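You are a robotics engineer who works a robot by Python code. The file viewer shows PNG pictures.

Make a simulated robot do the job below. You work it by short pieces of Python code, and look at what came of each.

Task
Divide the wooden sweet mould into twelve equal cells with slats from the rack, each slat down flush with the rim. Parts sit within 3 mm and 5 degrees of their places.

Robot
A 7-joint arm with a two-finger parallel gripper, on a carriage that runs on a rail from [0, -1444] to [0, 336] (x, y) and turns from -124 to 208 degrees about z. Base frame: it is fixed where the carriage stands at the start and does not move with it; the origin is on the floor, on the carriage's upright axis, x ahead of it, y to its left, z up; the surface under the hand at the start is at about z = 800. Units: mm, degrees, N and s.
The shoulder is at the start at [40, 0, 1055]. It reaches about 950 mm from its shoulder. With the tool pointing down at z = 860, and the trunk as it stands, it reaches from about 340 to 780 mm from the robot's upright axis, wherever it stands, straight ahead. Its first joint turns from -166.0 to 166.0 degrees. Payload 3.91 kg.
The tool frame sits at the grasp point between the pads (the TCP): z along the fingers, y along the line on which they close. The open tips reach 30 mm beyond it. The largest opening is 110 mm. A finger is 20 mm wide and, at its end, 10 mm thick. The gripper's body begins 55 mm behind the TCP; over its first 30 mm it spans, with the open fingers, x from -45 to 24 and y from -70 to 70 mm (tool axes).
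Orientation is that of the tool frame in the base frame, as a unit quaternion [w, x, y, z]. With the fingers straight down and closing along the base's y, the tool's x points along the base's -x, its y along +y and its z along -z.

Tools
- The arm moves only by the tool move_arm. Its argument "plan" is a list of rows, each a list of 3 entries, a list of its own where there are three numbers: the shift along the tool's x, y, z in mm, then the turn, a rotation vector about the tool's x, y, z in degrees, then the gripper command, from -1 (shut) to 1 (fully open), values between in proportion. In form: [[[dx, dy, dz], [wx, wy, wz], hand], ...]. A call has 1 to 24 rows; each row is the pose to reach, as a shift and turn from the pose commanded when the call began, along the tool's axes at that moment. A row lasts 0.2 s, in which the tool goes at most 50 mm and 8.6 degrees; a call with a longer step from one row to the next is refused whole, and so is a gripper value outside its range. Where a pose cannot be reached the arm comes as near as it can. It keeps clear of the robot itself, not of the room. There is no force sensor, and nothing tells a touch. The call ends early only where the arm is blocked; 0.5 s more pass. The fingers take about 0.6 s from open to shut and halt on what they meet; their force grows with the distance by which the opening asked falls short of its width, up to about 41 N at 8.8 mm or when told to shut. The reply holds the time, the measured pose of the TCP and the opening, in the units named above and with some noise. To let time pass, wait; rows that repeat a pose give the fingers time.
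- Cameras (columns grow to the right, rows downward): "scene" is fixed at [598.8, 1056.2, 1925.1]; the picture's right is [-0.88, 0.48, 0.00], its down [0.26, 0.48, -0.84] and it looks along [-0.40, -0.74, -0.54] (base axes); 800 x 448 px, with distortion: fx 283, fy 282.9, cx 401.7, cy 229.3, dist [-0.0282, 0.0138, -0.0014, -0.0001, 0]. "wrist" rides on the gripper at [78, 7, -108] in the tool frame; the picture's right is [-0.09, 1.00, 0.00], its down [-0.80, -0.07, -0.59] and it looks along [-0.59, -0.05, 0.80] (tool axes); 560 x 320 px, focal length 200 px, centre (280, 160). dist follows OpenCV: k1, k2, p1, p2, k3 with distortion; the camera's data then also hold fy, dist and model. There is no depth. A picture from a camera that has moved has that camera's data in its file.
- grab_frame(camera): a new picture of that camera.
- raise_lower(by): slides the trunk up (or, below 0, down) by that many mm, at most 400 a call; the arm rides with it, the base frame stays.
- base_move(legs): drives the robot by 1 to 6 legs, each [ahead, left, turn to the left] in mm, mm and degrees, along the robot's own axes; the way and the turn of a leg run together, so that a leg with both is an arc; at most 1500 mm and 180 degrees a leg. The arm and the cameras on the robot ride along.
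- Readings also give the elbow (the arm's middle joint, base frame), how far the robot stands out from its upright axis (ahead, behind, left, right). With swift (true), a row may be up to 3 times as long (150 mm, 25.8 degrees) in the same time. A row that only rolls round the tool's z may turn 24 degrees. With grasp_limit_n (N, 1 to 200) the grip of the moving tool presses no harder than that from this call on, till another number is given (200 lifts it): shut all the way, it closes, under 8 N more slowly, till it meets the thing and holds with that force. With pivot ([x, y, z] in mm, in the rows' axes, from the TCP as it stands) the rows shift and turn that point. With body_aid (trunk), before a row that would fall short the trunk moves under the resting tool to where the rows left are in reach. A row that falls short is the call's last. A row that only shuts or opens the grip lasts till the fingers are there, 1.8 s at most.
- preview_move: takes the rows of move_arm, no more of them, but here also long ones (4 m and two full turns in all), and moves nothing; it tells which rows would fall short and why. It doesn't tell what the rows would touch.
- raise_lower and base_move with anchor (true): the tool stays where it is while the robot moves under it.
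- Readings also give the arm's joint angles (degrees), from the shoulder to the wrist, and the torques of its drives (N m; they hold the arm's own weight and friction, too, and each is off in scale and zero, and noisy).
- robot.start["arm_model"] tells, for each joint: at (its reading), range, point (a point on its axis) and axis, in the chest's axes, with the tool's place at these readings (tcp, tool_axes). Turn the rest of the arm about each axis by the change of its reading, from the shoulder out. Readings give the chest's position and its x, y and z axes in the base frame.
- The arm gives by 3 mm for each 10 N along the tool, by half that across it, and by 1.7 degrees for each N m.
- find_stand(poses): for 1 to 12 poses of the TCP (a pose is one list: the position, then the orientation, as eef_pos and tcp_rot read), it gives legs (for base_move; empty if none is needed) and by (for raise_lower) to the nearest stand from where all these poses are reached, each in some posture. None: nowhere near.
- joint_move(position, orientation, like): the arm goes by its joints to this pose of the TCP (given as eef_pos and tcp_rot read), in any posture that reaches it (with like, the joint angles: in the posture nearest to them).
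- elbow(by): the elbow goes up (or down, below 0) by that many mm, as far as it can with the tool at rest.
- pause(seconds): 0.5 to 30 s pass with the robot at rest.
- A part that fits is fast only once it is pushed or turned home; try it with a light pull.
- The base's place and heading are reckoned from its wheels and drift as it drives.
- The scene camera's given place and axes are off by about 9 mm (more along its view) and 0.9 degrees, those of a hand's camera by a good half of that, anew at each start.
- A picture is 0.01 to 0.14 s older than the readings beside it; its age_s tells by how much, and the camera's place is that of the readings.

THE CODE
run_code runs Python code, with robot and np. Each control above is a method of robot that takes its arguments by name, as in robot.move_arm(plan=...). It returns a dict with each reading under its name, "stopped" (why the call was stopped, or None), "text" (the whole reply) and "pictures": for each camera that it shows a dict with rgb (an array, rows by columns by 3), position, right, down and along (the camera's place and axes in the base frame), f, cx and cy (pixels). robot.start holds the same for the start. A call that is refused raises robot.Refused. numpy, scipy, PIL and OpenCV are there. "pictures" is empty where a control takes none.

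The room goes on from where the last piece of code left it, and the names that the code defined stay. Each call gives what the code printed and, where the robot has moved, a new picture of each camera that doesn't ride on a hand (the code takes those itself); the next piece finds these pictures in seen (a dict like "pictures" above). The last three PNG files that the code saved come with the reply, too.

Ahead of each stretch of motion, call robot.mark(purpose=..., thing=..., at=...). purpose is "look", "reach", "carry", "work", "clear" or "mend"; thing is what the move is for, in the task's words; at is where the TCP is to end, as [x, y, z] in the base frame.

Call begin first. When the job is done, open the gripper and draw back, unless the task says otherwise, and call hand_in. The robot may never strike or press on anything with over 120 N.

Request:
begin()

```text
The code runs in /workdir/runs/start0.
t: 0.0
eef_pos: [405.4, -63.5, 1149.0]
tcp_rot: [0.0, 0.0, 1.0, 0.0]
width: 109.8
joint angles: [-1.6, -3.1, -11.0, 112.2, -0.6, 70.9, -9.2]
joint torques: [0.06, -8.16, -0.02, -8.13, 0.05, 0.02, 0.06]
elbow: [56.5, -9.4, 1439.5]
trunk travel left (down, up): [-500.0, 90.0]
robot x, y, heading: [-0.7, -0.9, -0.1]
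stands out: [449.0, 209.0, 546.0, 1654.0]
chest position: [-0.3, 0.2, 1054.0]
chest axes: [[1.0, 0.0, 0.0], [0.0, 1.0, 0.0], [0.0, 0.0, 1.0]]
at 0 s; pictures: scene
```

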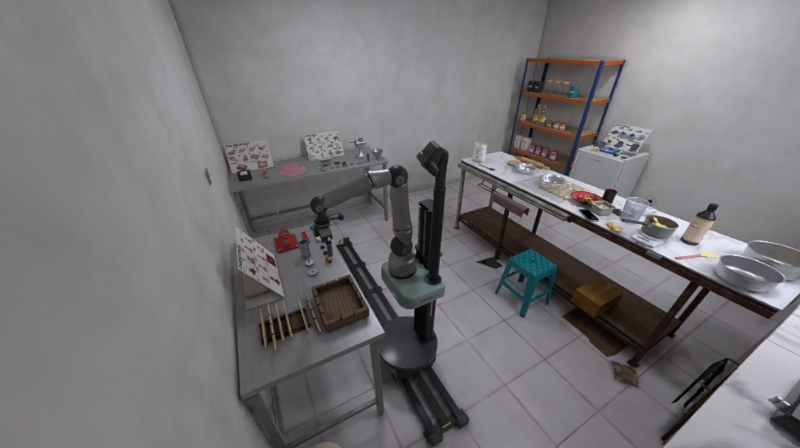

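```python
from PIL import Image
import cv2, json
print({k:(v if k!='pictures' else list(v)) for k,v in robot.start.items()})
sc=robot.start['pictures']['scene']
print({k:v for k,v in sc.items() if k!='rgb'})
def save(rgb,name,box=None,s=1):
    im=Image.fromarray(np.asarray(rgb).astype(np.uint8))
    if box: im=im.crop(box)
    im=im.resize((int(im.width*s),int(im.height*s)),Image.BICUBIC)
    im.save(name)
save(sc['rgb'],'s0.png',(220,200,400,370),6)
r=robot.grab_frame(camera='wrist')
w=r['pictures']['wrist']
print({k:v for k,v in w.items() if k!='rgb'})
save(w['rgb'],'w0.png',None,2)
```

```text
{'stopped': None, 'text': 't: 0.0\neef_pos: [405.4, -63.5, 1149.0]\ntcp_rot: [0.0, 0.0, 1.0, 0.0]\nwidth: 109.8\njoint angles: [-1.6, -3.1, -11.0, 112.2, -0.6, 70.9, -9.2]\njoint torques: [0.06, -8.16, -0.02, -8.13, 0.05, 0.02, 0.06]\nelbow: [56.5, -9.4, 1439.5]\ntrunk travel left (down, up): [-500.0, 90.0]\nrobot x, y, heading: [-0.7, -0.9, -0.1]\nstands out: [449.0, 209.0, 546.0, 1654.0]\nchest position: [-0.3, 0.2, 1054.0]\nchest axes: [[1.0, 0.0, 0.0], [0.0, 1.0, 0.0], [0.0, 0.0, 1.0]]', 't': 0.0, 'eef_pos': [405.4, -63.5, 1149.0], 'tcp_rot': [0.0, 0.0, 1.0, 0.0], 'width': 109.8, 'joint angles': [-1.6, -3.1, -11.0, 112.2, -0.6, 70.9, -9.2], 'joint torques': [0.06, -8.16, -0.02, -8.13, 0.05, 0.02, 0.06], 'elbow': [56.5, -9.4, 1439.5], 'trunk travel left (down, up)': [-500.0, 90.0], 'robot x, y, heading': [-0.7, -0.9, -0.1], 'stands out': [449.0, 209.0, 546.0, 1654.0], 'chest position': [-0.3, 0.2, 1054.0], 'chest axes': [[1.0, 0.0, 0.0], [0.0, 1.0, 0.0], [0.0, 0.0, 1.0]], 'pictures': ['scene', 'wrist'], 'arm_model': {'at': [-1.64, -3.13, -11.02, 112.2, -0.63, 70.88, -9.16], 'range': [[-164.0, 164.0], [-84.0, 118.0], [-147.0, 147.0], [2.0, 147.0], [-164.0, 164.0], [-115.0, 115.0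], [-172.0, 172.0]], 'point': [[40.0, 0.0, -160.0], [40.0, 0.0, 0.0], [33.8, -0.2, 113.8], [56.5, -6.8, 381.5], [176.1, -26.5, 379.4], [404.5, -63.3, 299.2], [404.5, -63.3, 229.2]], 'axis': [[0.0, 0.0, -1.0], [-0.0286, 0.9996, 0.0], [-0.0546, -0.0016, 0.9985], [0.1628, 0.9866, 0.0104], [0.9328, -0.1504, -0.3276], [0.1592, 0.9872, 0.0], [0.0, 0.0, -1.0]], 'slides': [False, False, False, False, False, False, False], 'tcp': [404.5, -63.3, 94.2], 'tool_axes': [[-1.0, 0.0, 0.0], [0.0, 1.0, 0.0], [0.0, 0.0, -1.0]]}}
{'position': array([ 598.8, 1056.2, 1925.1]), 'right': array([-0.8774,  0.4798,  0.    ]), 'down': array([ 0.2598,  0.4752, -0.8406]), 'along': array([-0.4033, -0.7376, -0.5416]), 'f': 283.0, 'cx': 401.7, 'cy': 229.3, 'fy': 282.9, 'dist': array([-0.0282,  0.0138, -0.0014, -0.0001,  0.    ]), 'model': 'radial', 'age_s': 0.027}
{'position': array([ 326.8,  -55.7, 1258.3]), 'right': array([0.088 , 0.9961, 0.0012]), 'down': array([ 0.8011, -0.0715,  0.5943]), 'along': array([ 0.592 , -0.0513, -0.8043]), 'f': 199.7, 'cx': 280.0, 'cy': 160.0, 'age_s': 0.025}
at 0 s; pictures: s0.png, w0.png
```

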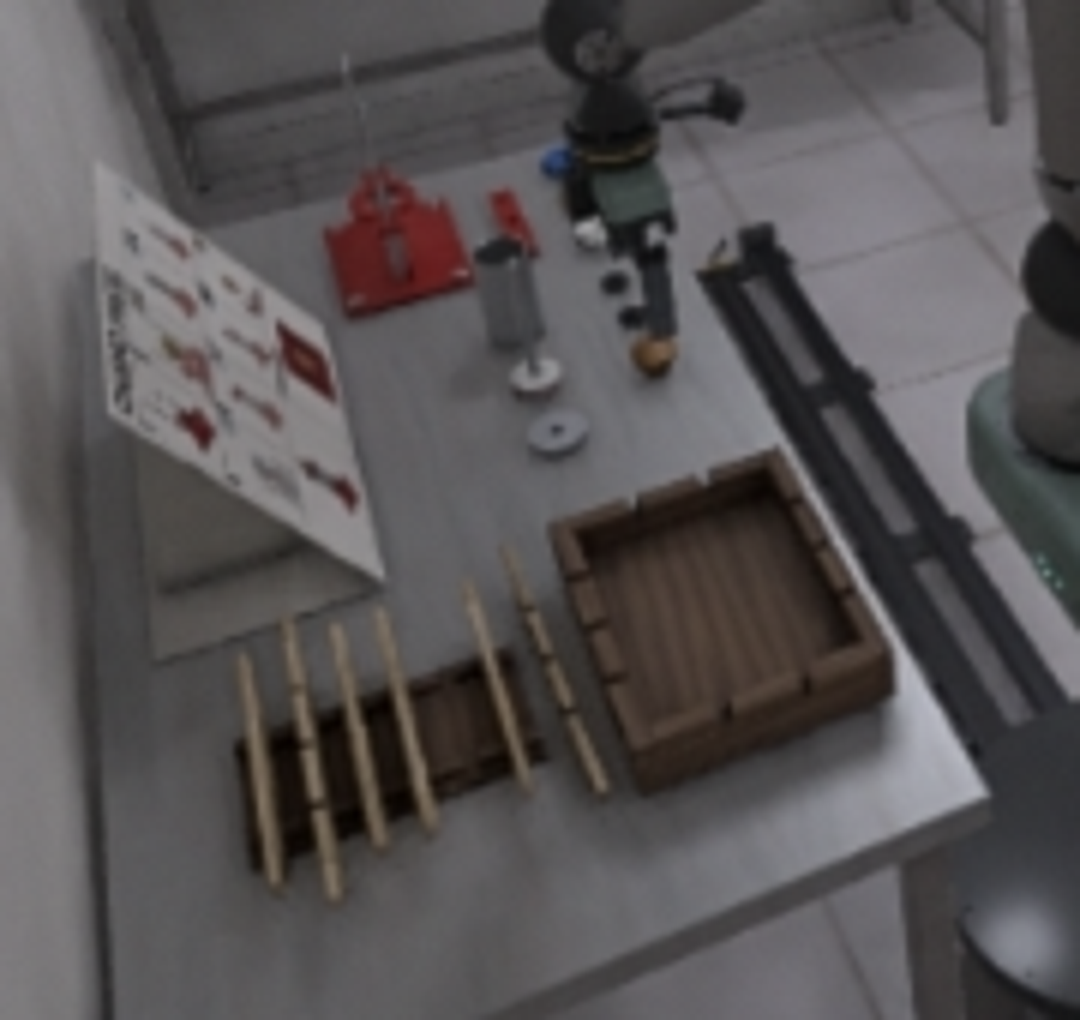

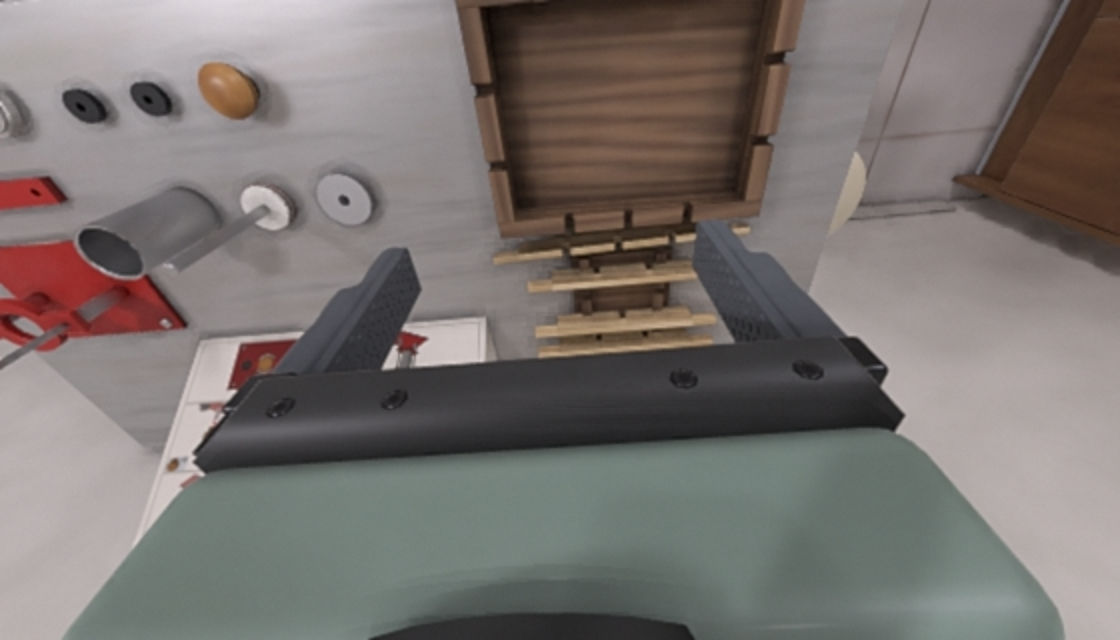

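```python
from scipy.spatial.transform import Rotation as Rot
def ray(c,u,v):
    if 'dist' in c and c['dist'] is not None:
        K=np.array([[c['f'],0,c['cx']],[0,c.get('fy',c['f']),c['cy']],[0,0,1]])
        p=cv2.undistortPoints(np.array([[[u,v]]],float),K,np.array(c['dist']))[0,0]
    else: p=((u-c['cx'])/c['f'],(v-c['cy'])/c['f'])
    d=p[0]*np.array(c['right'])+p[1]*np.array(c['down'])+np.array(c['along'])
    return np.array(c['position']),d/np.linalg.norm(d)
def onz(c,u,v,z):
    o,d=ray(c,u,v); return o+d*(z-o[2])/d[2]
def proj(c,P):
    P=np.atleast_2d(P).astype(float)-c['position']
    x=P@c['right'];y=P@c['down'];z=P@c['along']
    x=x/z;y=y/z
    if 'dist' in c:
        k1,k2,p1,p2,k3=c['dist'];r2=x*x+y*y;g=1+k1*r2+k2*r2*r2+k3*r2**3
        x,y=x*g+2*p1*x*y+p2*(r2+2*x*x),y*g+p1*(r2+2*y*y)+2*p2*x*y
    return np.stack([c['cx']+c['f']*x,c['cy']+c.get('fy',c['f'])*y],1)
def tri(rs):
    A=np.zeros((3,3));b=np.zeros(3)
    for o,d in rs:
        M=np.eye(3)-np.outer(d,d);A+=M;b+=M@o
    P=np.linalg.solve(A,b)
    return P,[float(np.linalg.norm(np.cross(P-o,d))) for o,d in rs]
np.set_printoptions(precision=1,suppress=True,linewidth=150)
w0=w
def S(x,y): return (220+x/6-0.5,200+y/6-0.5)
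print(tri([ray(sc,*S(550,525)),ray(w,500/2,236/2)]))
print(tri([ray(sc,*S(638,757)),ray(w,760/2,215/2)]))
print(tri([ray(sc,*S(557,431)),ray(w,344/2,200/2)]))
print(tri([ray(sc,*S(505,548)),ray(w,494/2,260/2)]))
print(tri([ray(sc,*S(603,792)),ray(w,750/2,230/2)]))
for p in [(550,525),(638,757),(893,655),(778,448)]: print(onz(sc,*S(*p),850))
for p in [(505,548),(603,792),(467,582),(528,790),(380,608),(432,825),(336,625),(381,845),(288,620),(337,897),(243,655),(276,885)]: print(onz(sc,*S(*p),850))
save(w['rgb'],'w0.png',(220,0,420,190),6)
save(sc['rgb'],'s0.png',(250,268,380,358),9)
```

```text
(array([ 499.7, -133.7,  858.7]), [3.632236587237862, 3.632236587238034])
(array([502.4, 143. , 851.7]), [4.593232967255049, 4.5932329672550605])
(array([ 458.4, -306. ,  819.2]), [4.5323245103908825, 4.532324510390773])
(array([ 539.8, -150.7,  834.8]), [3.7122406978791713, 3.7122406978791216])
(array([531.3, 145.2, 830.2]), [2.3993233041378854, 2.3993233041377318])
[ 496.2 -139.9  850. ]
[498.2 144.1 850. ]
[286.1 143.8 850. ]
[ 282.3 -139.9  850. ]
[ 538.  -130.2  850. ]
[530.5 163.  850. ]
[ 575.9 -104.7  850. ]
[579.9 134.4 850. ]
[ 647.  -109.2  850. ]
[649.8 131.9 850. ]
[ 682.8 -106.9  850. ]
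[686.1 131.8 850. ]
[ 717.5 -131.8  850. ]
[721.1 161.5 850. ]
[ 755.2 -109.   850. ]
[758.2 130.7 850. ]
at 0 s; pictures: w0.png, s0.png
```

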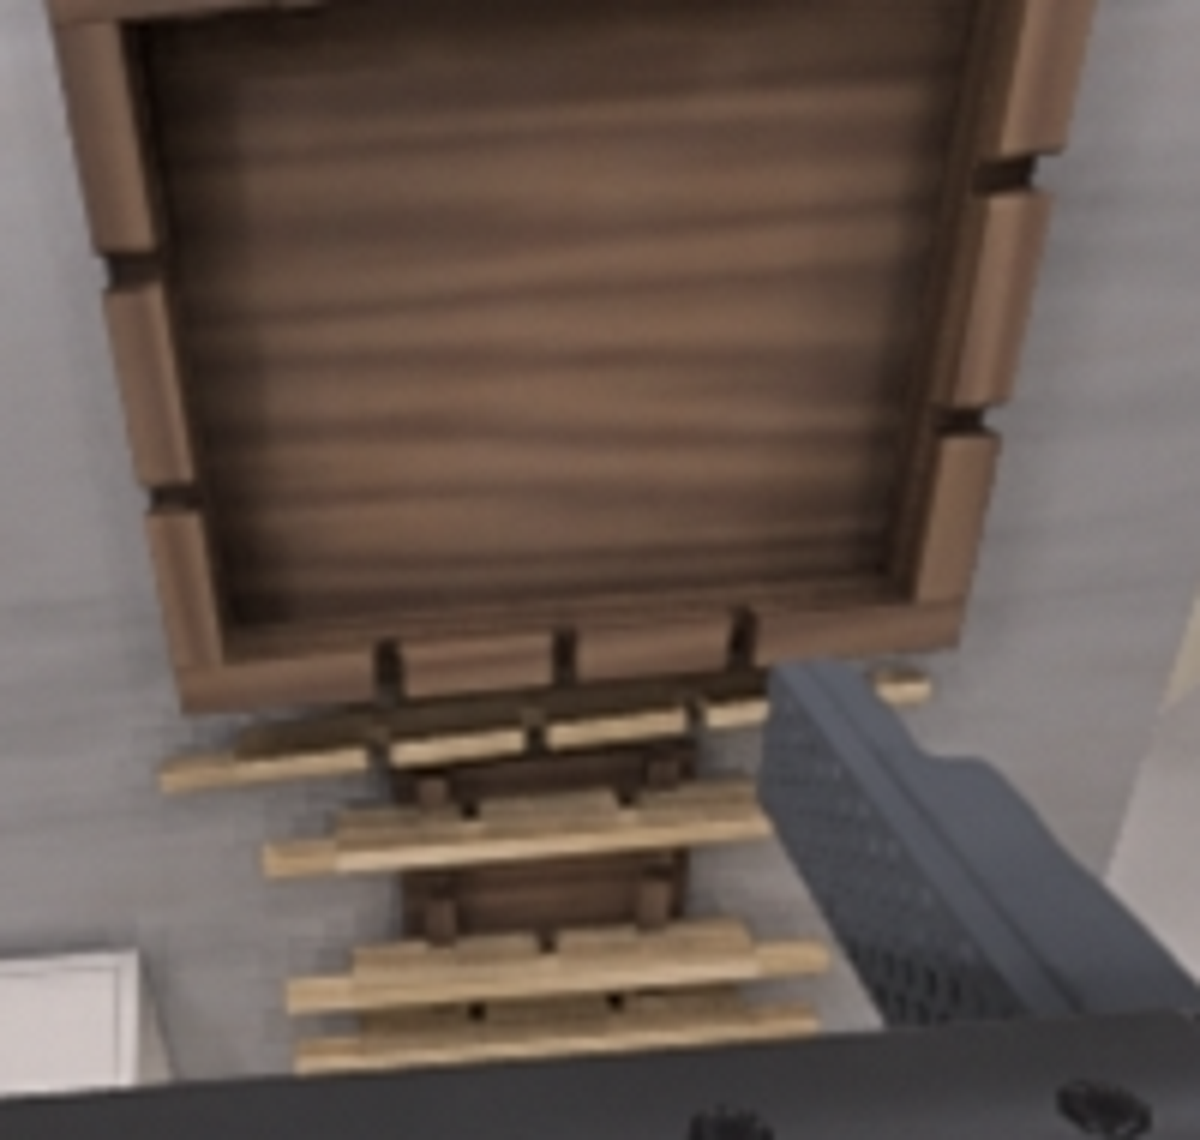

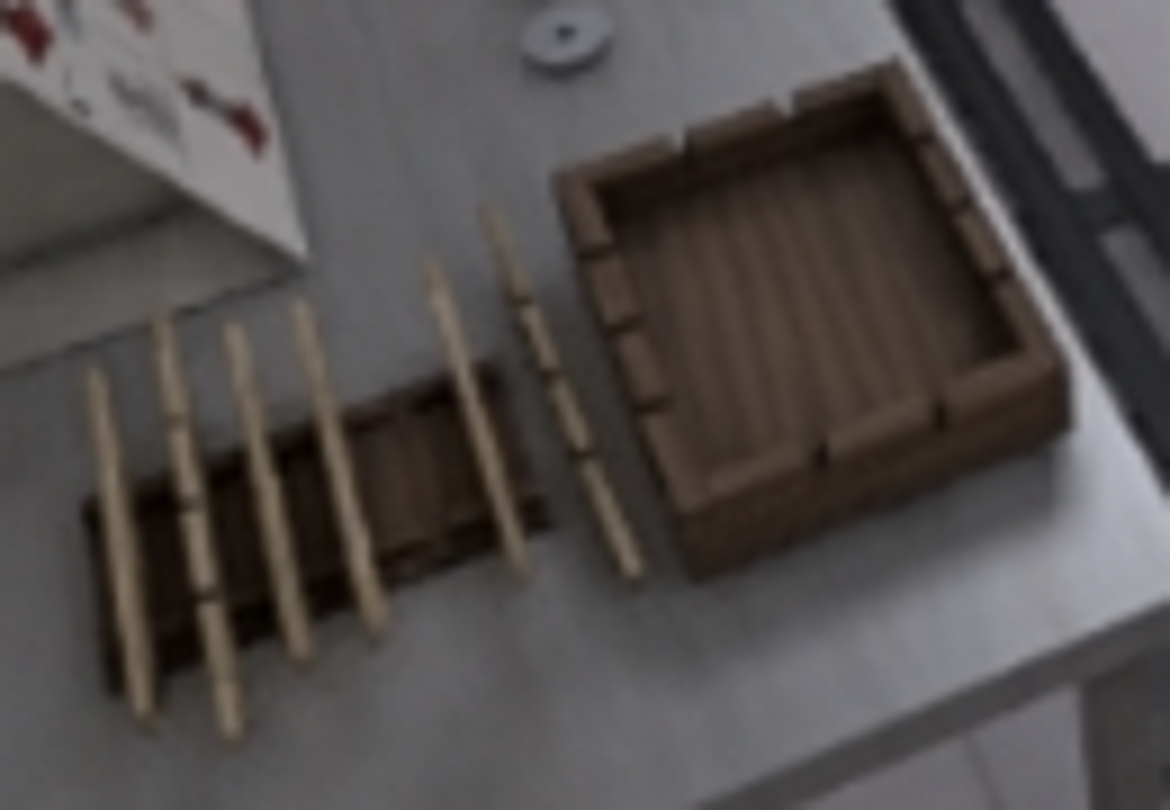

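```python
def q2R(q): return Rot.from_quat([q[1],q[2],q[3],q[0]]).as_matrix()
views={}
def snap(name,n=8,cam='wrist'):
    ims=[];P=[];Q=[];C=[];W=[];T=[]
    for i in range(n):
        r=robot.grab_frame(camera=cam); c=r['pictures'][cam]
        ims.append(c['rgb'].astype(np.float32));C.append(c)
        if 'eef_pos' in r: P.append(r['eef_pos']);Q.append(r['tcp_rot']);W.append(r['width']);T.append(r['joint torques'])
    c=dict(C[-1]);c['rgb']=np.mean(ims,0)
    for k in ['position','right','down','along']: c[k]=np.mean([x[k] for x in C],0)
    c['all']=[{k:v for k,v in x.items() if k!='rgb'} for x in C]
    if P:
        c['P']=np.array(P);c['Q']=np.array(Q);c['W']=np.array(W);c['T']=np.array(T)
    c['last']={k:v for k,v in r.items() if k!='pictures'}
    c['sd']=float(np.std(ims,0).mean())
    views[name]=c
    return c
c=snap('v0',12)
print(c['last']); print(c['sd'])
np.set_printoptions(precision=4)
for a in c['all']: print(a['position'],a['right'],a['along'],a['age_s'])
print(c.get('P'),c.get('Q'))
save(c['rgb'],'w0.png',(220,0,420,190),6)
s=snap('s0',12,'scene')
save(np.clip(s['rgb']*1.6,0,255),'s0.png',(250,268,380,358),9)
```

```text
{'stopped': None, 'text': 'taken', 'taken': ''}
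6.844552516937256
[ 326.8  -55.7 1258.3] [0.088  0.9961 0.0012] [ 0.592  -0.0513 -0.8043] 0.025
[ 326.8  -55.7 1258.3] [0.088  0.9961 0.0012] [ 0.592  -0.0513 -0.8043] 0.025
[ 326.8  -55.7 1258.3] [0.088  0.9961 0.0012] [ 0.592  -0.0513 -0.8043] 0.025
[ 326.8  -55.7 1258.3] [0.088  0.9961 0.0012] [ 0.592  -0.0513 -0.8043] 0.025
[ 326.8  -55.7 1258.3] [0.088  0.9961 0.0012] [ 0.592  -0.0513 -0.8043] 0.025
[ 326.8  -55.7 1258.3] [0.088  0.9961 0.0012] [ 0.592  -0.0513 -0.8043] 0.025
[ 326.8  -55.7 1258.3] [0.088  0.9961 0.0012] [ 0.592  -0.0513 -0.8043] 0.025
[ 326.8  -55.7 1258.3] [0.088  0.9961 0.0012] [ 0.592  -0.0513 -0.8043] 0.025
[ 326.8  -55.7 1258.3] [0.088  0.9961 0.0012] [ 0.592  -0.0513 -0.8043] 0.025
[ 326.8  -55.7 1258.3] [0.088  0.9961 0.0012] [ 0.592  -0.0513 -0.8043] 0.025
[ 326.8  -55.7 1258.3] [0.088  0.9961 0.0012] [ 0.592  -0.0513 -0.8043] 0.025
[ 326.8  -55.7 1258.3] [0.088  0.9961 0.0012] [ 0.592  -0.0513 -0.8043] 0.025
None None
at 0 s; pictures: w0.png, s0.png
```

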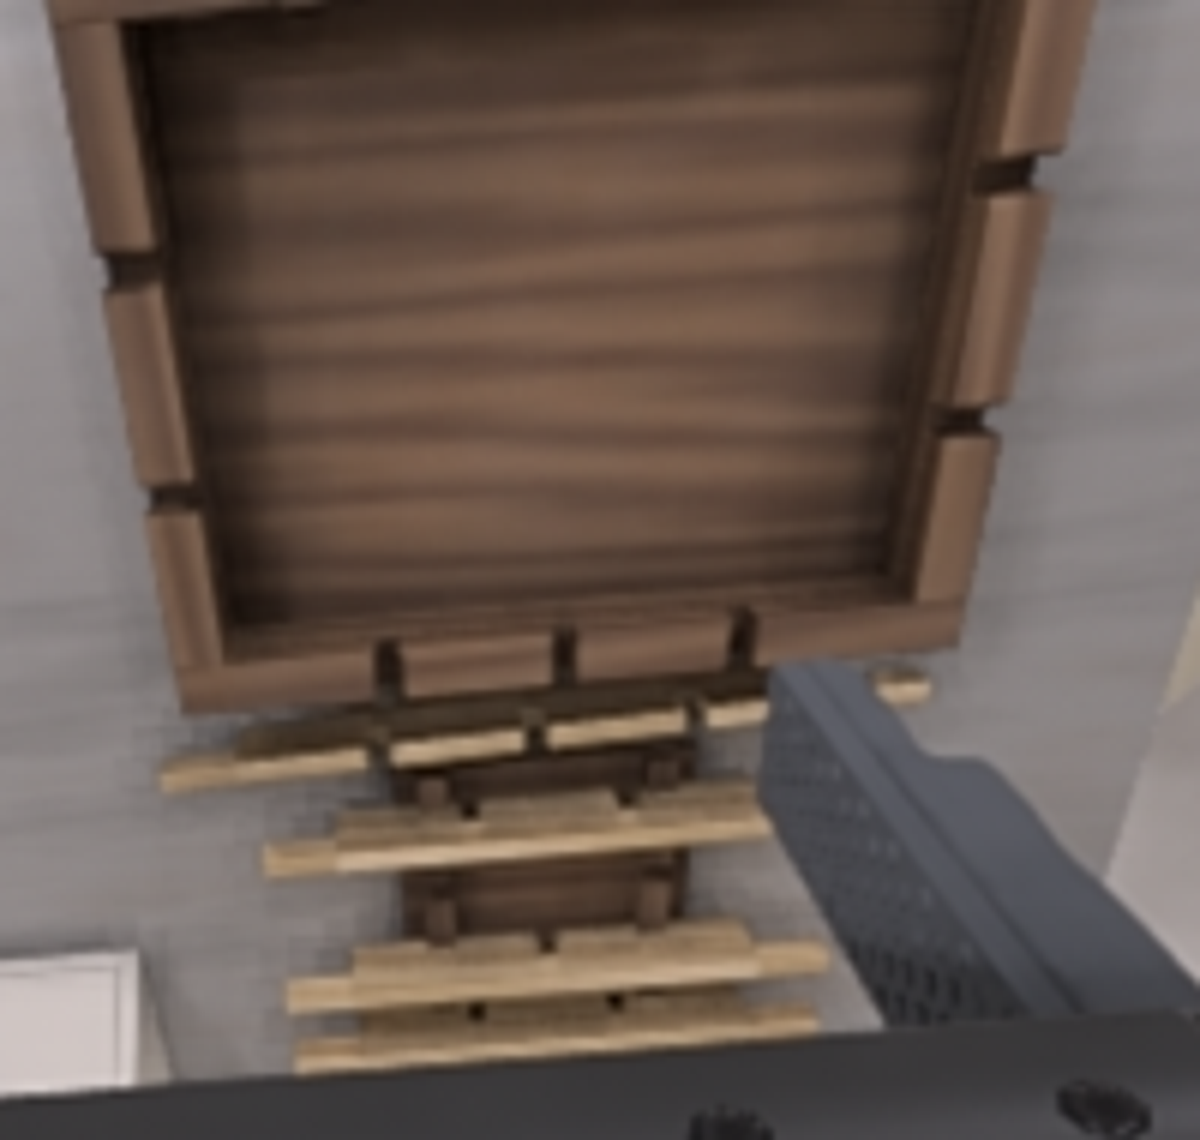

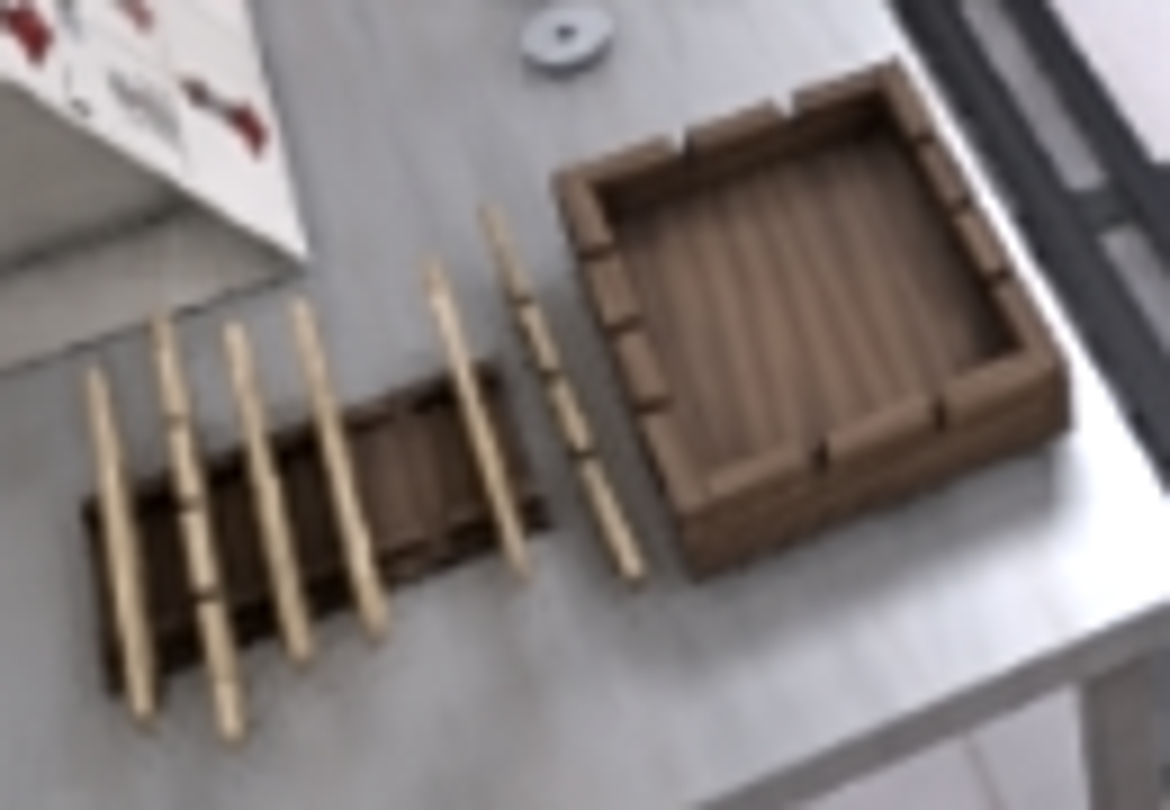

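```python
np.set_printoptions(precision=2,suppress=True,linewidth=150)
R0=np.diag([-1.,1,-1])
def RY(yaw): return Rot.from_euler('z',yaw,degrees=True).as_matrix()@R0
cmd={'p':np.array([405.,-63.5,1149.]),'R':R0.copy(),'w':110.}
log=[]
def g(wd): return float(np.clip(wd/55.-1,-1,1))
def rows_of(poses):
    rows=[]
    for p,R,wd in poses:
        d=cmd['R'].T@(np.array(p,float)-cmd['p'])
        rv=Rot.from_matrix(cmd['R'].T@R).as_rotvec(degrees=True)
        rows.append([[round(float(x),3) for x in d],[round(float(x),3) for x in rv],g(wd)])
    return rows
def run(poses,**kw):
    r=robot.move_arm(plan=rows_of(poses),**kw)
    cmd['p']=np.array(poses[-1][0],float);cmd['R']=poses[-1][1];cmd['w']=poses[-1][2]
    rr={k:v for k,v in r.items() if k not in('pictures','text')}
    rr['cmd']=(cmd['p'].copy(),cmd['R'].copy(),cmd['w']);log.append(rr)
    e=Rot.from_matrix(q2R(r['tcp_rot'])@cmd['R'].T).as_rotvec(degrees=True)
    print('t',r['t'],'stopped',r['stopped'],'pos',r['eef_pos'],'err',np.array(r['eef_pos'])-cmd['p'],'rot err',e,'w',r['width'])
    print('  q',r['joint angles'],'tau',r['joint torques'],'chest',r['chest position'])
    return r
def ease(n,a=0.25):
    t=np.linspace(0,1,2001);v=np.minimum(1,np.minimum(t/a,(1-t)/a));s=np.cumsum(v);s/=s[-1]
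    return np.interp(np.arange(1,n+1)/n,t,s)
def line(p,R=None,wd=None,n=8,start=None,a=0.25):
    p0,Ra,w0_=start if start else (cmd['p'],cmd['R'],cmd['w'])
    R=Ra if R is None else R; wd=w0_ if wd is None else wd
    rv=Rot.from_matrix(R@Ra.T).as_rotvec()
    return [(np.array(p0)+(np.array(p,float)-p0)*s,Rot.from_rotvec(rv*s).as_matrix()@Ra,w0_+(wd-w0_)*s) for s in ease(n,a)]
def look(name,n=6):
    c=snap(name,n); c['cmd']=(cmd['p'].copy(),cmd['R'].copy(),cmd['w']); c['read']=log[-1] if log else None
    return c
views['v0']['cmd']=(cmd['p'].copy(),cmd['R'].copy(),110.); views['v0']['read']={k:v for k,v in robot.start.items() if k not in('pictures','text')}
P=line([525,5,1005],RY(-90),28,n=14,a=0.2)
print(robot.preview_move(plan=rows_of(P))['text'])
robot.mark(purpose='reach',thing='long slat',at=[525,5,1005])
r=run(P)
print(r['text'],list(r['pictures']))
c=look('v1')
save(c['rgb'],'w0.png',None,2.5)
save(c['rgb'],'w1.png',(130,0,430,190),5)
```

```text
every row is in reach
t 3.5 stopped None pos [524.4, 4.3, 1005.5] err [-0.6 -0.7  0.5] rot err [-0.16 -0.16 -0.08] w 27.9
  q [-11.9, 21.7, -13.9, 105.5, 6.3, 53.4, 85.2] tau [0.12, -16.08, -1.08, -6.69, 0.0, 0.01, 0.01] chest [-0.4, 0.2, 1054.0]
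t: 3.5
eef_pos: [524.4, 4.3, 1005.5]
tcp_rot: [0.002, 0.708, 0.707, 0.0]
width: 27.9
joint angles: [-11.9, 21.7, -13.9, 105.5, 6.3, 53.4, 85.2]
joint torques: [0.12, -16.08, -1.08, -6.69, 0.0, 0.01, 0.01]
elbow: [211.0, 26.3, 1393.4]
joints allow a turn about the tool's z of: [130.0, -310.0]
trunk travel left (down, up): [-500.0, 90.0]
robot x, y, heading: [-0.7, -0.9, -0.1]
stands out: [580.0, 209.0, 546.0, 1654.0]
chest position: [-0.4, 0.2, 1054.0]
chest axes: [[1.0, 0.0, 0.0001], [0.0, 1.0, 0.0], [-0.0001, 0.0, 1.0]] []
at 4 s; pictures: scene, w0.png, w1.png
```

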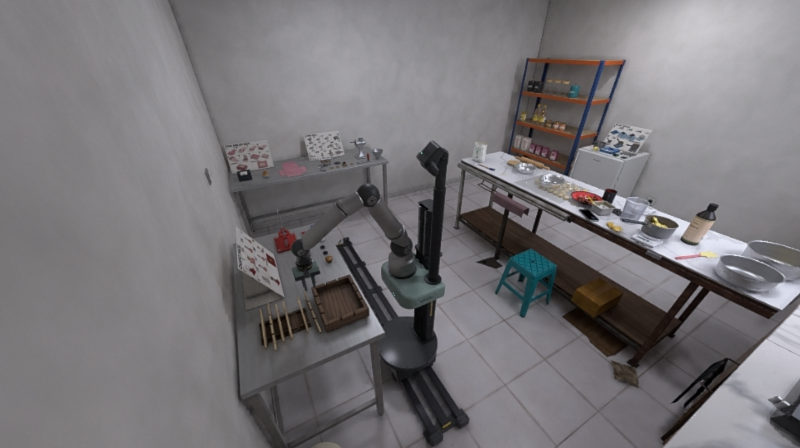

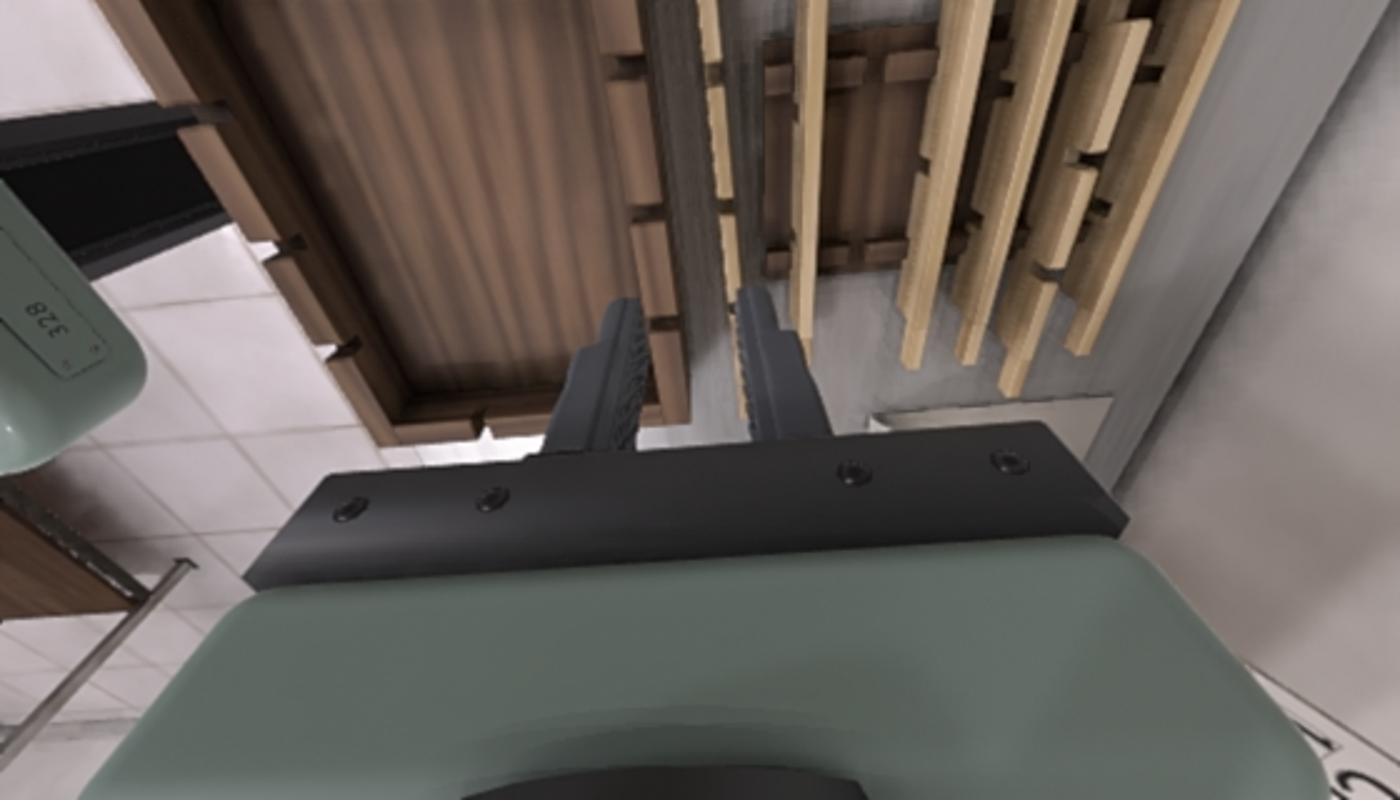

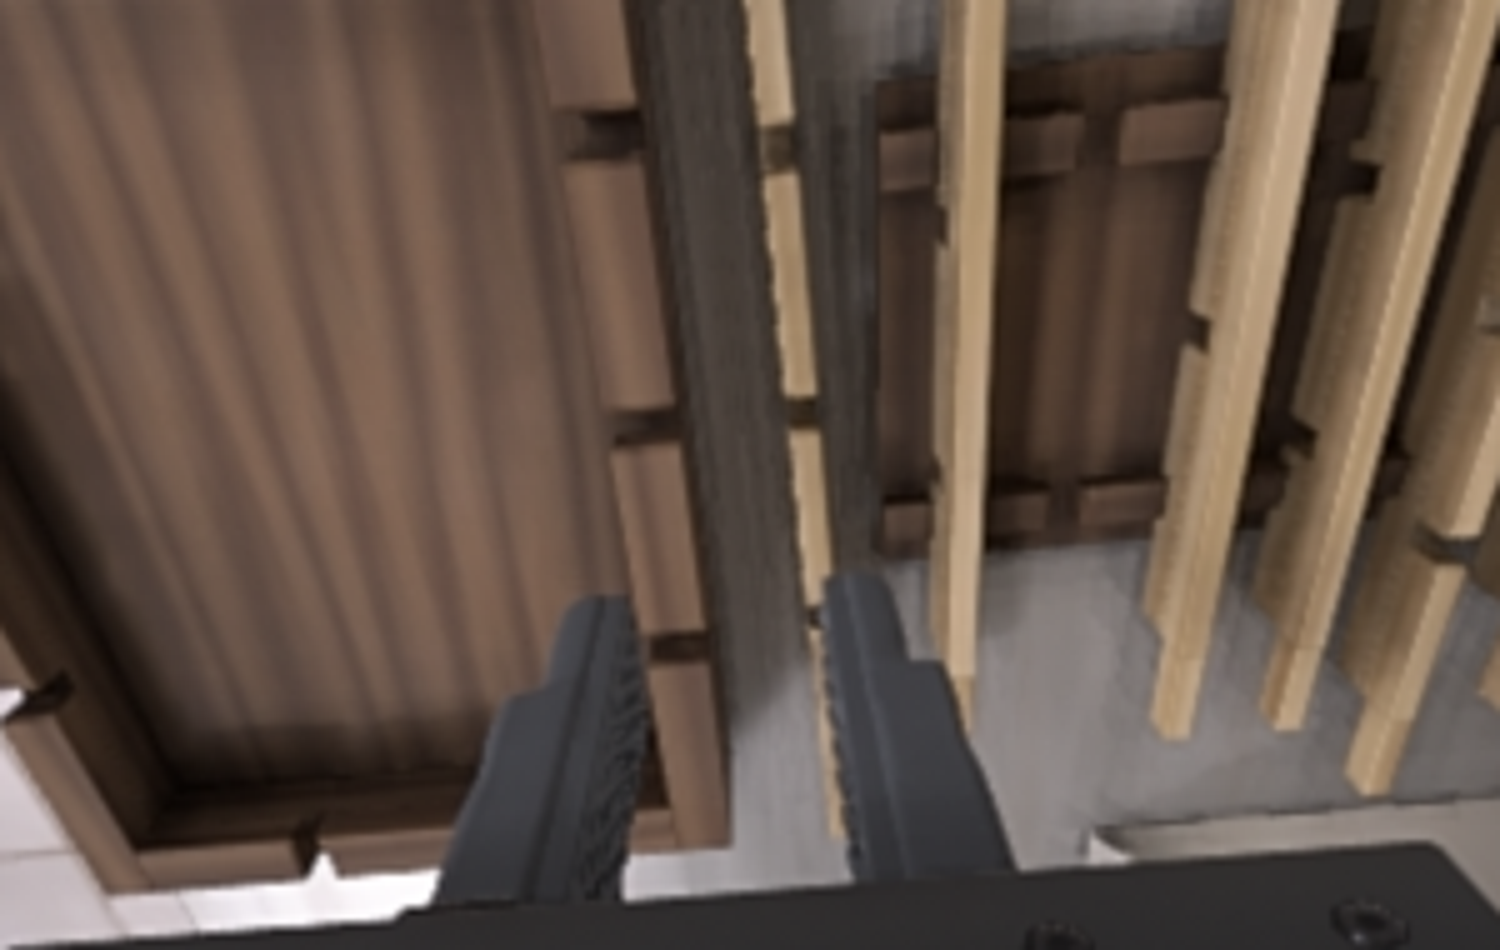

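```python
c=views['v1']
print({k:v for k,v in c.items() if k in('position','right','down','along','f')})
def gam(rgb,gm=0.7): return 255*(np.clip(rgb,0,255)/255)**gm
save(gam(c['rgb']),'w0.png',(40,0,200,190),7)
save(gam(c['rgb']),'w1.png',(200,0,360,190),7)
save(gam(c['rgb']),'w2.png',(340,0,500,190),7)
```

```text
{'position': array([ 529.8,   83.1, 1113.8]), 'right': array([ 1.  , -0.09,  0.  ]), 'down': array([-0.07, -0.8 ,  0.6 ]), 'along': array([-0.05, -0.59, -0.8 ]), 'f': 199.7}
at 4 s; pictures: w0.png, w1.png, w2.png
```

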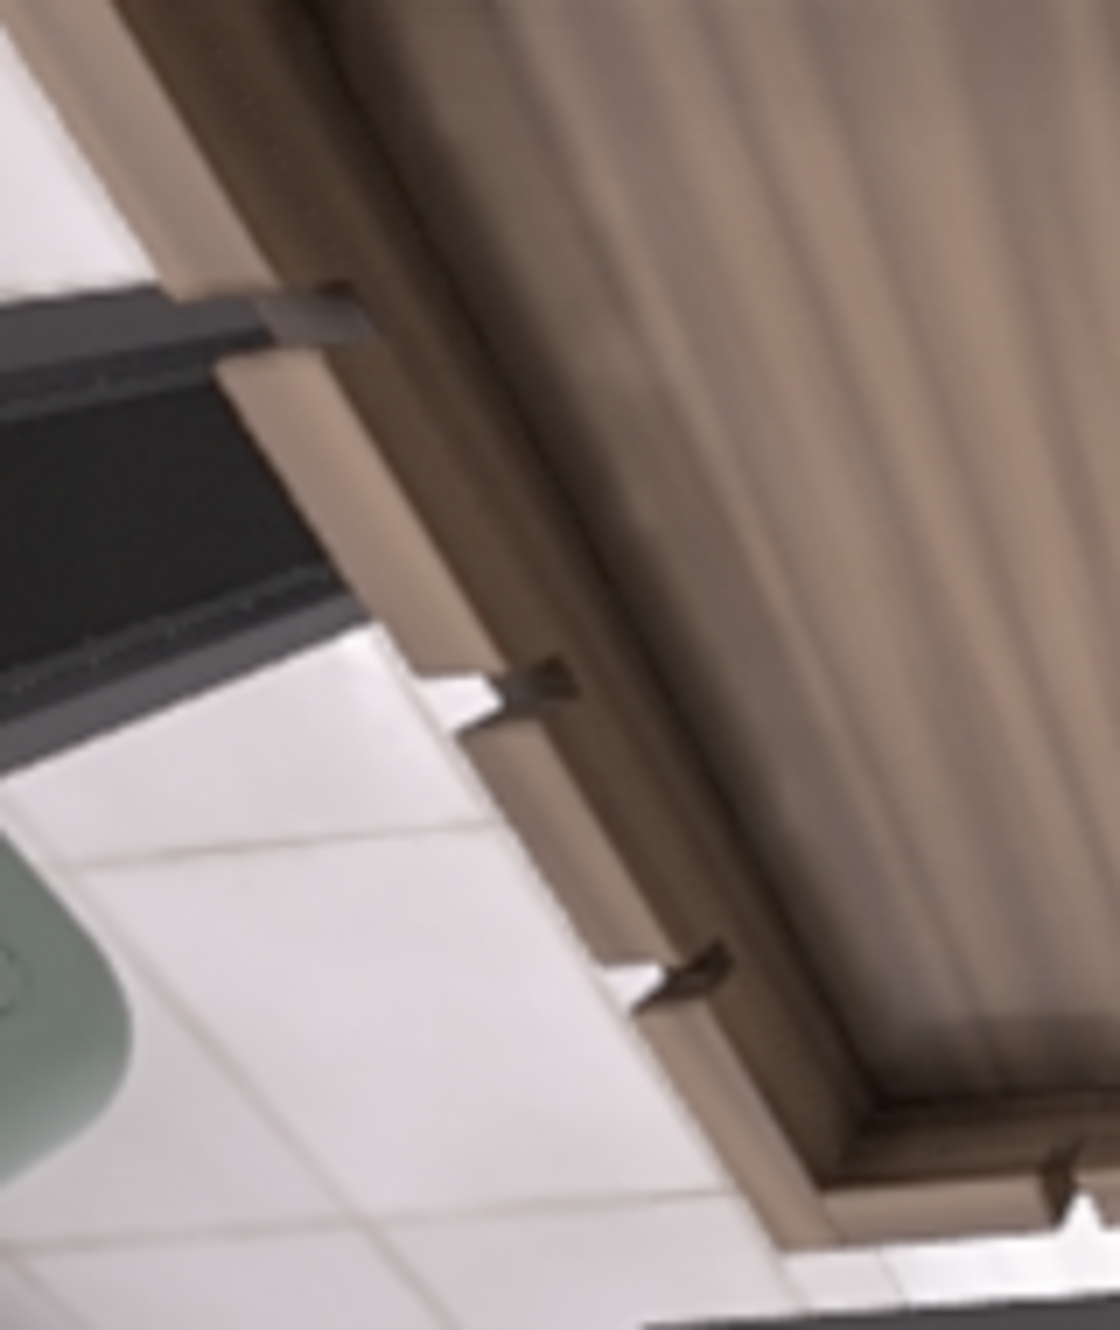

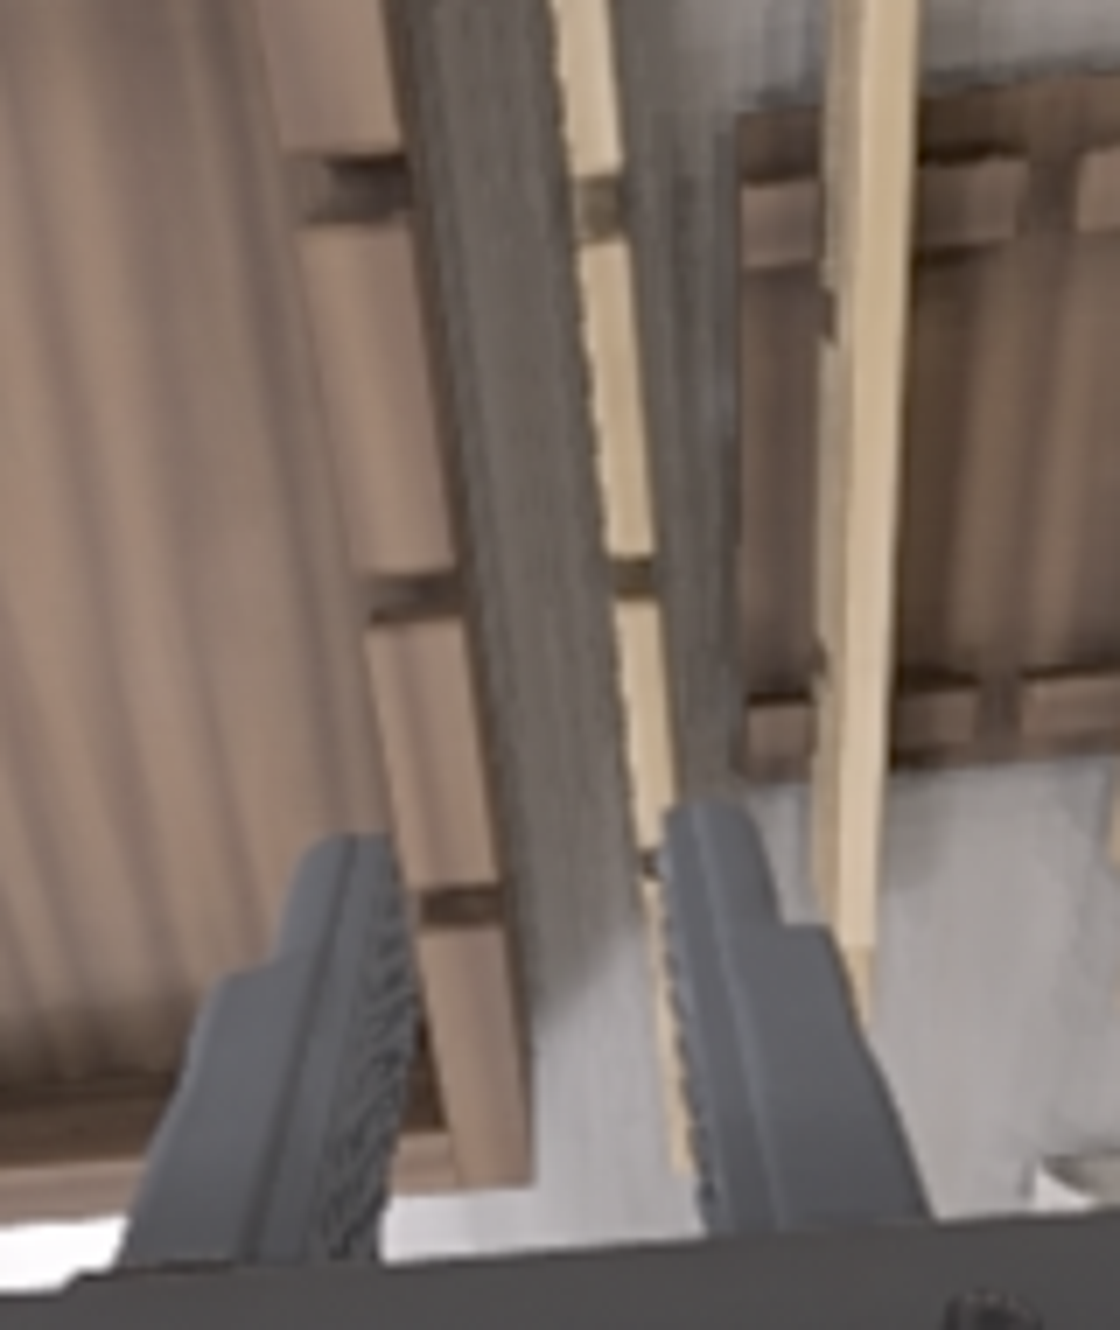

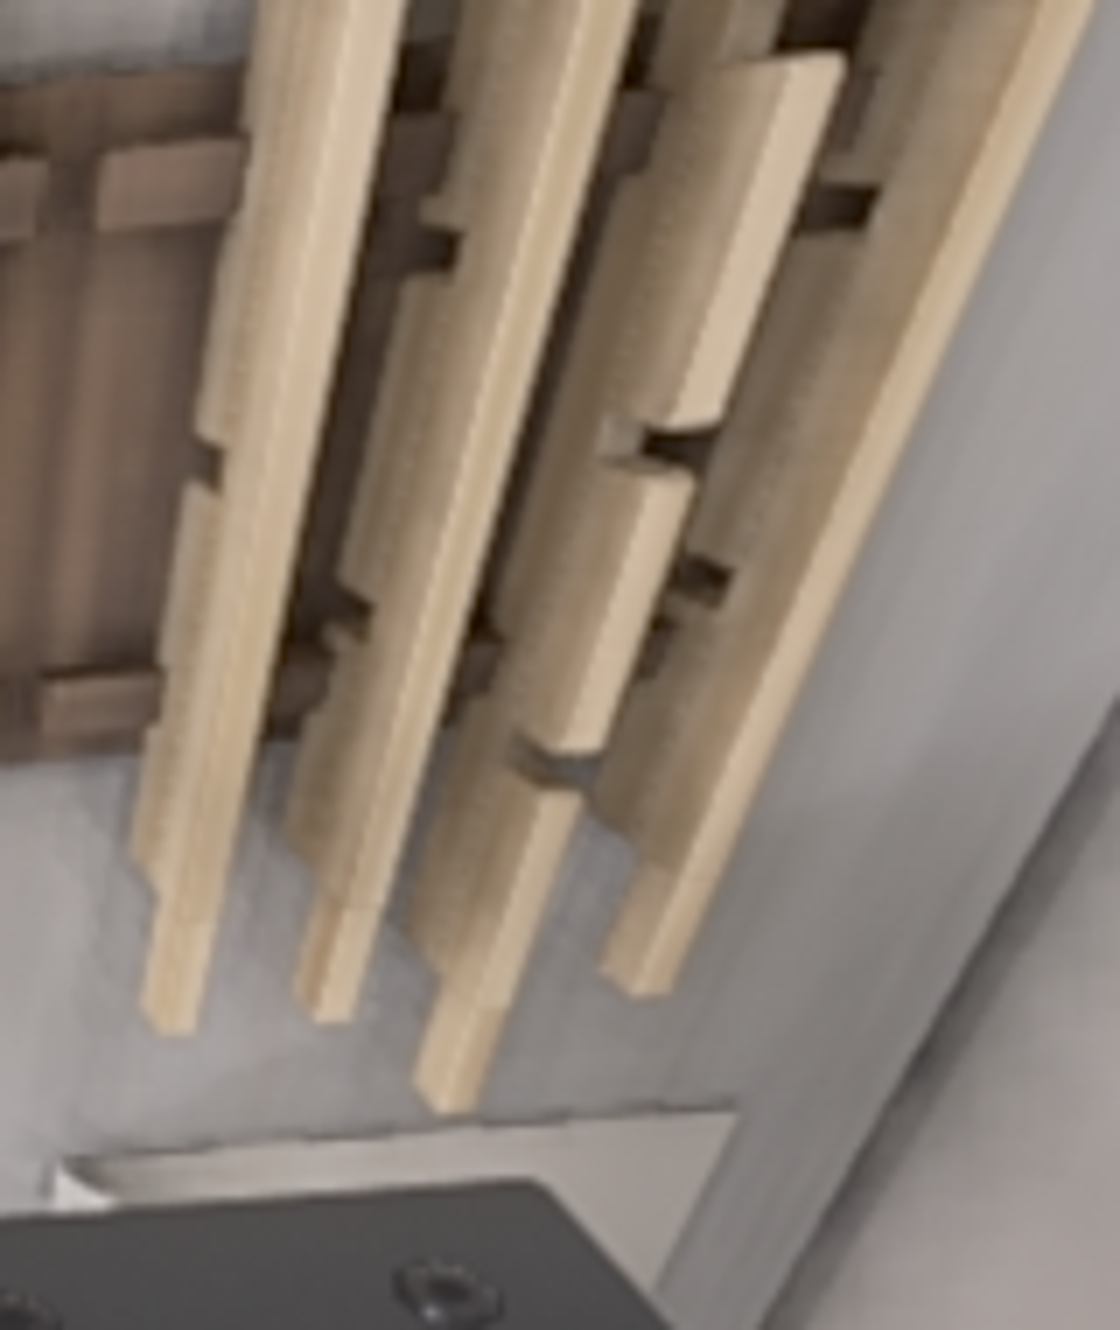

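```python
v0,v1=views['v0'],views['v1']
A=lambda x,y:(220+x/6,y/6)
B0=lambda x,y:(40+x/7,y/7); B1=lambda x,y:(200+x/7,y/7); B2=lambda x,y:(340+x/7,y/7)
pairs={'outer+-':(A(185,712),B1(533,1183)),'inner+-':(A(222,662),B1(450,1130)),
'slot y-':(A(388,675),B1(458,907)),'slot 0':(A(565,657),B1(412,598)),'slot y+':(A(742,637),B1(352,192)),
's1 y-':(A(378,757),B1(660,865)),'s1 0':(A(536,738),B1(635,580)),'s1 y+':(A(695,717),B1(600,208)),'s1 end':(A(163,783),B1(688,1172)),
's3 end':(A(290,1003),B2(178,1035)),'s4 end':(A(298,1064),B2(333,1022)),'inner--':(A(122,22),B0(820,1190)),'floor--':(A(150,45),B0(875,1105))}
for k,(a,b) in pairs.items(): print(k,*tri([ray(v0,*a),ray(v1,*b)]))
def tool_cam(c):
    p,R,_=c['cmd']; rd=c['read']; p=np.array(rd['eef_pos']);R=q2R(rd['tcp_rot'])
    return R.T@(c['position']-p), R.T@np.stack([c['right'],c['down'],c['along']],1)
np.set_printoptions(precision=4)
print(tool_cam(v0),tool_cam(v1),sep='\n')
np.set_printoptions(precision=2)
# fingers in tool frame
tp,tR=tool_cam(v1)
ct=dict(position=tp,right=tR[:,0],down=tR[:,1],along=tR[:,2],f=v1['f'],cx=280,cy=160)
def onx(c,u,v,x):
    o,d=ray(c,u,v); return o+d*(x-o[0])/d[0]
for p in [(345,835),(305,855),(275,965),(228,975),(120,1255),(705,800),(750,815),(780,925),(830,925),(930,1215),(385,835),(668,815)]:
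    print(p,onx(ct,*B1(*p),10))
```

```text
outer+- [ 506.71 -134.    848.75] [3.009046362327217, 3.009046362327271]
inner+- [ 488.8  -117.11  847.96] [3.521241098641203, 3.5212410986411014]
slot y- [498.72 -57.87 848.76] [3.672792781412987, 3.672792781413052]
slot 0 [498.41   6.11 847.7 ] [3.6352243564945774, 3.6352243564945192]
slot y+ [497.87  69.28 846.04] [3.359766084215638, 3.359766084215717]
s1 y- [543.22 -64.65 823.63] [4.003746994308747, 4.003746994308658]
s1 0 [540.95  -1.35 823.48] [3.9987022333884417, 3.9987022333883178]
s1 y+ [538.27  61.57 822.7 ] [4.2023287817703565, 4.202328781770242]
s1 end [ 546.06 -152.53  826.19] [3.3503619133695, 3.350361913369443]
s3 end [ 660.39 -115.73  830.45] [2.3942670048288415, 2.3942670048288814]
s4 end [ 698.5  -116.73  828.61] [2.677308888234847, 2.6773088882348426]
inner-- [ 307.94 -114.22  854.05] [3.6349544474798474, 3.634954447479876]
floor-- [ 311.83 -110.18  827.03] [5.110192103298645, 5.110192103298581]
(array([  78.6,    7.8, -109.3]), array([[-0.088 , -0.8011, -0.592 ],
       [ 0.9961, -0.0715, -0.0513],
       [-0.0012, -0.5943,  0.8043]]))
(array([  78.5013,    5.5953, -108.5068]), array([[-0.087 , -0.8019, -0.5912],
       [ 0.9962, -0.0696, -0.0522],
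       [ 0.0009, -0.5935,  0.8048]]))
(345, 835) [ 10.   -26.03  44.54]
(305, 855) [ 10.   -30.13  39.91]
(275, 965) [ 10.   -29.41  14.55]
(228, 975) [ 10.   -33.99  13.24]
(120, 1255) [ 10.   -34.2  -28.68]
(705, 800) [10.   16.62 46.16]
(750, 815) [10.   21.33 41.03]
(780, 925) [10.   21.47 14.84]
(830, 925) [10.   26.29 14.07]
(930, 1215) [ 10.    26.77 -30.17]
(385, 835) [ 10.   -21.15  43.63]
(668, 815) [10.   12.06 42.82]
at 4 s; pictures: none, as the robot has not moved
```

```python
np.set_printoptions(precision=4)
for a in v1['all']: print(a['position'],a['right'],a['along'],a['age_s'])
np.set_printoptions(precision=2)
from PIL import ImageDraw
def zoom(c,box,s,name,gm=0.7,segs=None,pts=None,grid=True,gain=1):
    im=Image.fromarray(gam(c['rgb']*gain,gm).astype(np.uint8)).crop(box)
    im=im.resize((int(im.width*s),int(im.height*s)),Image.BICUBIC)
    d=ImageDraw.Draw(im)
    if grid:
        for u in range(-(-box[0]//10)*10,box[2],10):
            d.line([((u-box[0])*s,0),((u-box[0])*s,8)],fill=(255,255,0)); d.text(((u-box[0])*s+2,8),str(u),fill=(255,255,0))
        for v in range(-(-box[1]//10)*10,box[3],10):
            d.line([(0,(v-box[1])*s),(8,(v-box[1])*s)],fill=(255,255,0)); d.text((10,(v-box[1])*s-4),str(v),fill=(255,255,0))
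    for sg in segs or []:
        d.line([((p[0]-box[0])*s,(p[1]-box[1])*s) for p in sg[:2]],fill=sg[2] if len(sg)>2 else (0,255,0),width=1)
    for p in pts if pts is not None else []:
        x,y=(p[0]-box[0])*s,(p[1]-box[1])*s; d.ellipse([x-2,y-2,x+2,y+2],fill=(255,0,0))
    if name: im.save(name)
    return im
zoom(v0,(110,110,230,215),10,'w0.png',0.55)
zoom(v0,(330,100,450,205),10,'w1.png',0.55)
zoom(v1,(210,105,340,195),10,'w2.png',0.55)
```

```text
[ 529.8   83.1 1113.8] [ 0.9961 -0.0884  0.0022] [-0.0508 -0.5934 -0.8033] 0.037
[ 529.8   83.1 1113.8] [ 0.9961 -0.0884  0.0022] [-0.0508 -0.5934 -0.8033] 0.037
[ 529.8   83.1 1113.8] [ 0.9961 -0.0884  0.0022] [-0.0508 -0.5934 -0.8033] 0.037
[ 529.8   83.1 1113.8] [ 0.9961 -0.0884  0.0022] [-0.0508 -0.5934 -0.8033] 0.037
[ 529.8   83.1 1113.8] [ 0.9961 -0.0884  0.0022] [-0.0508 -0.5934 -0.8033] 0.037
[ 529.8   83.1 1113.8] [ 0.9961 -0.0884  0.0022] [-0.0508 -0.5934 -0.8033] 0.037
at 4 s; pictures: w0.png, w1.png, w2.png
```

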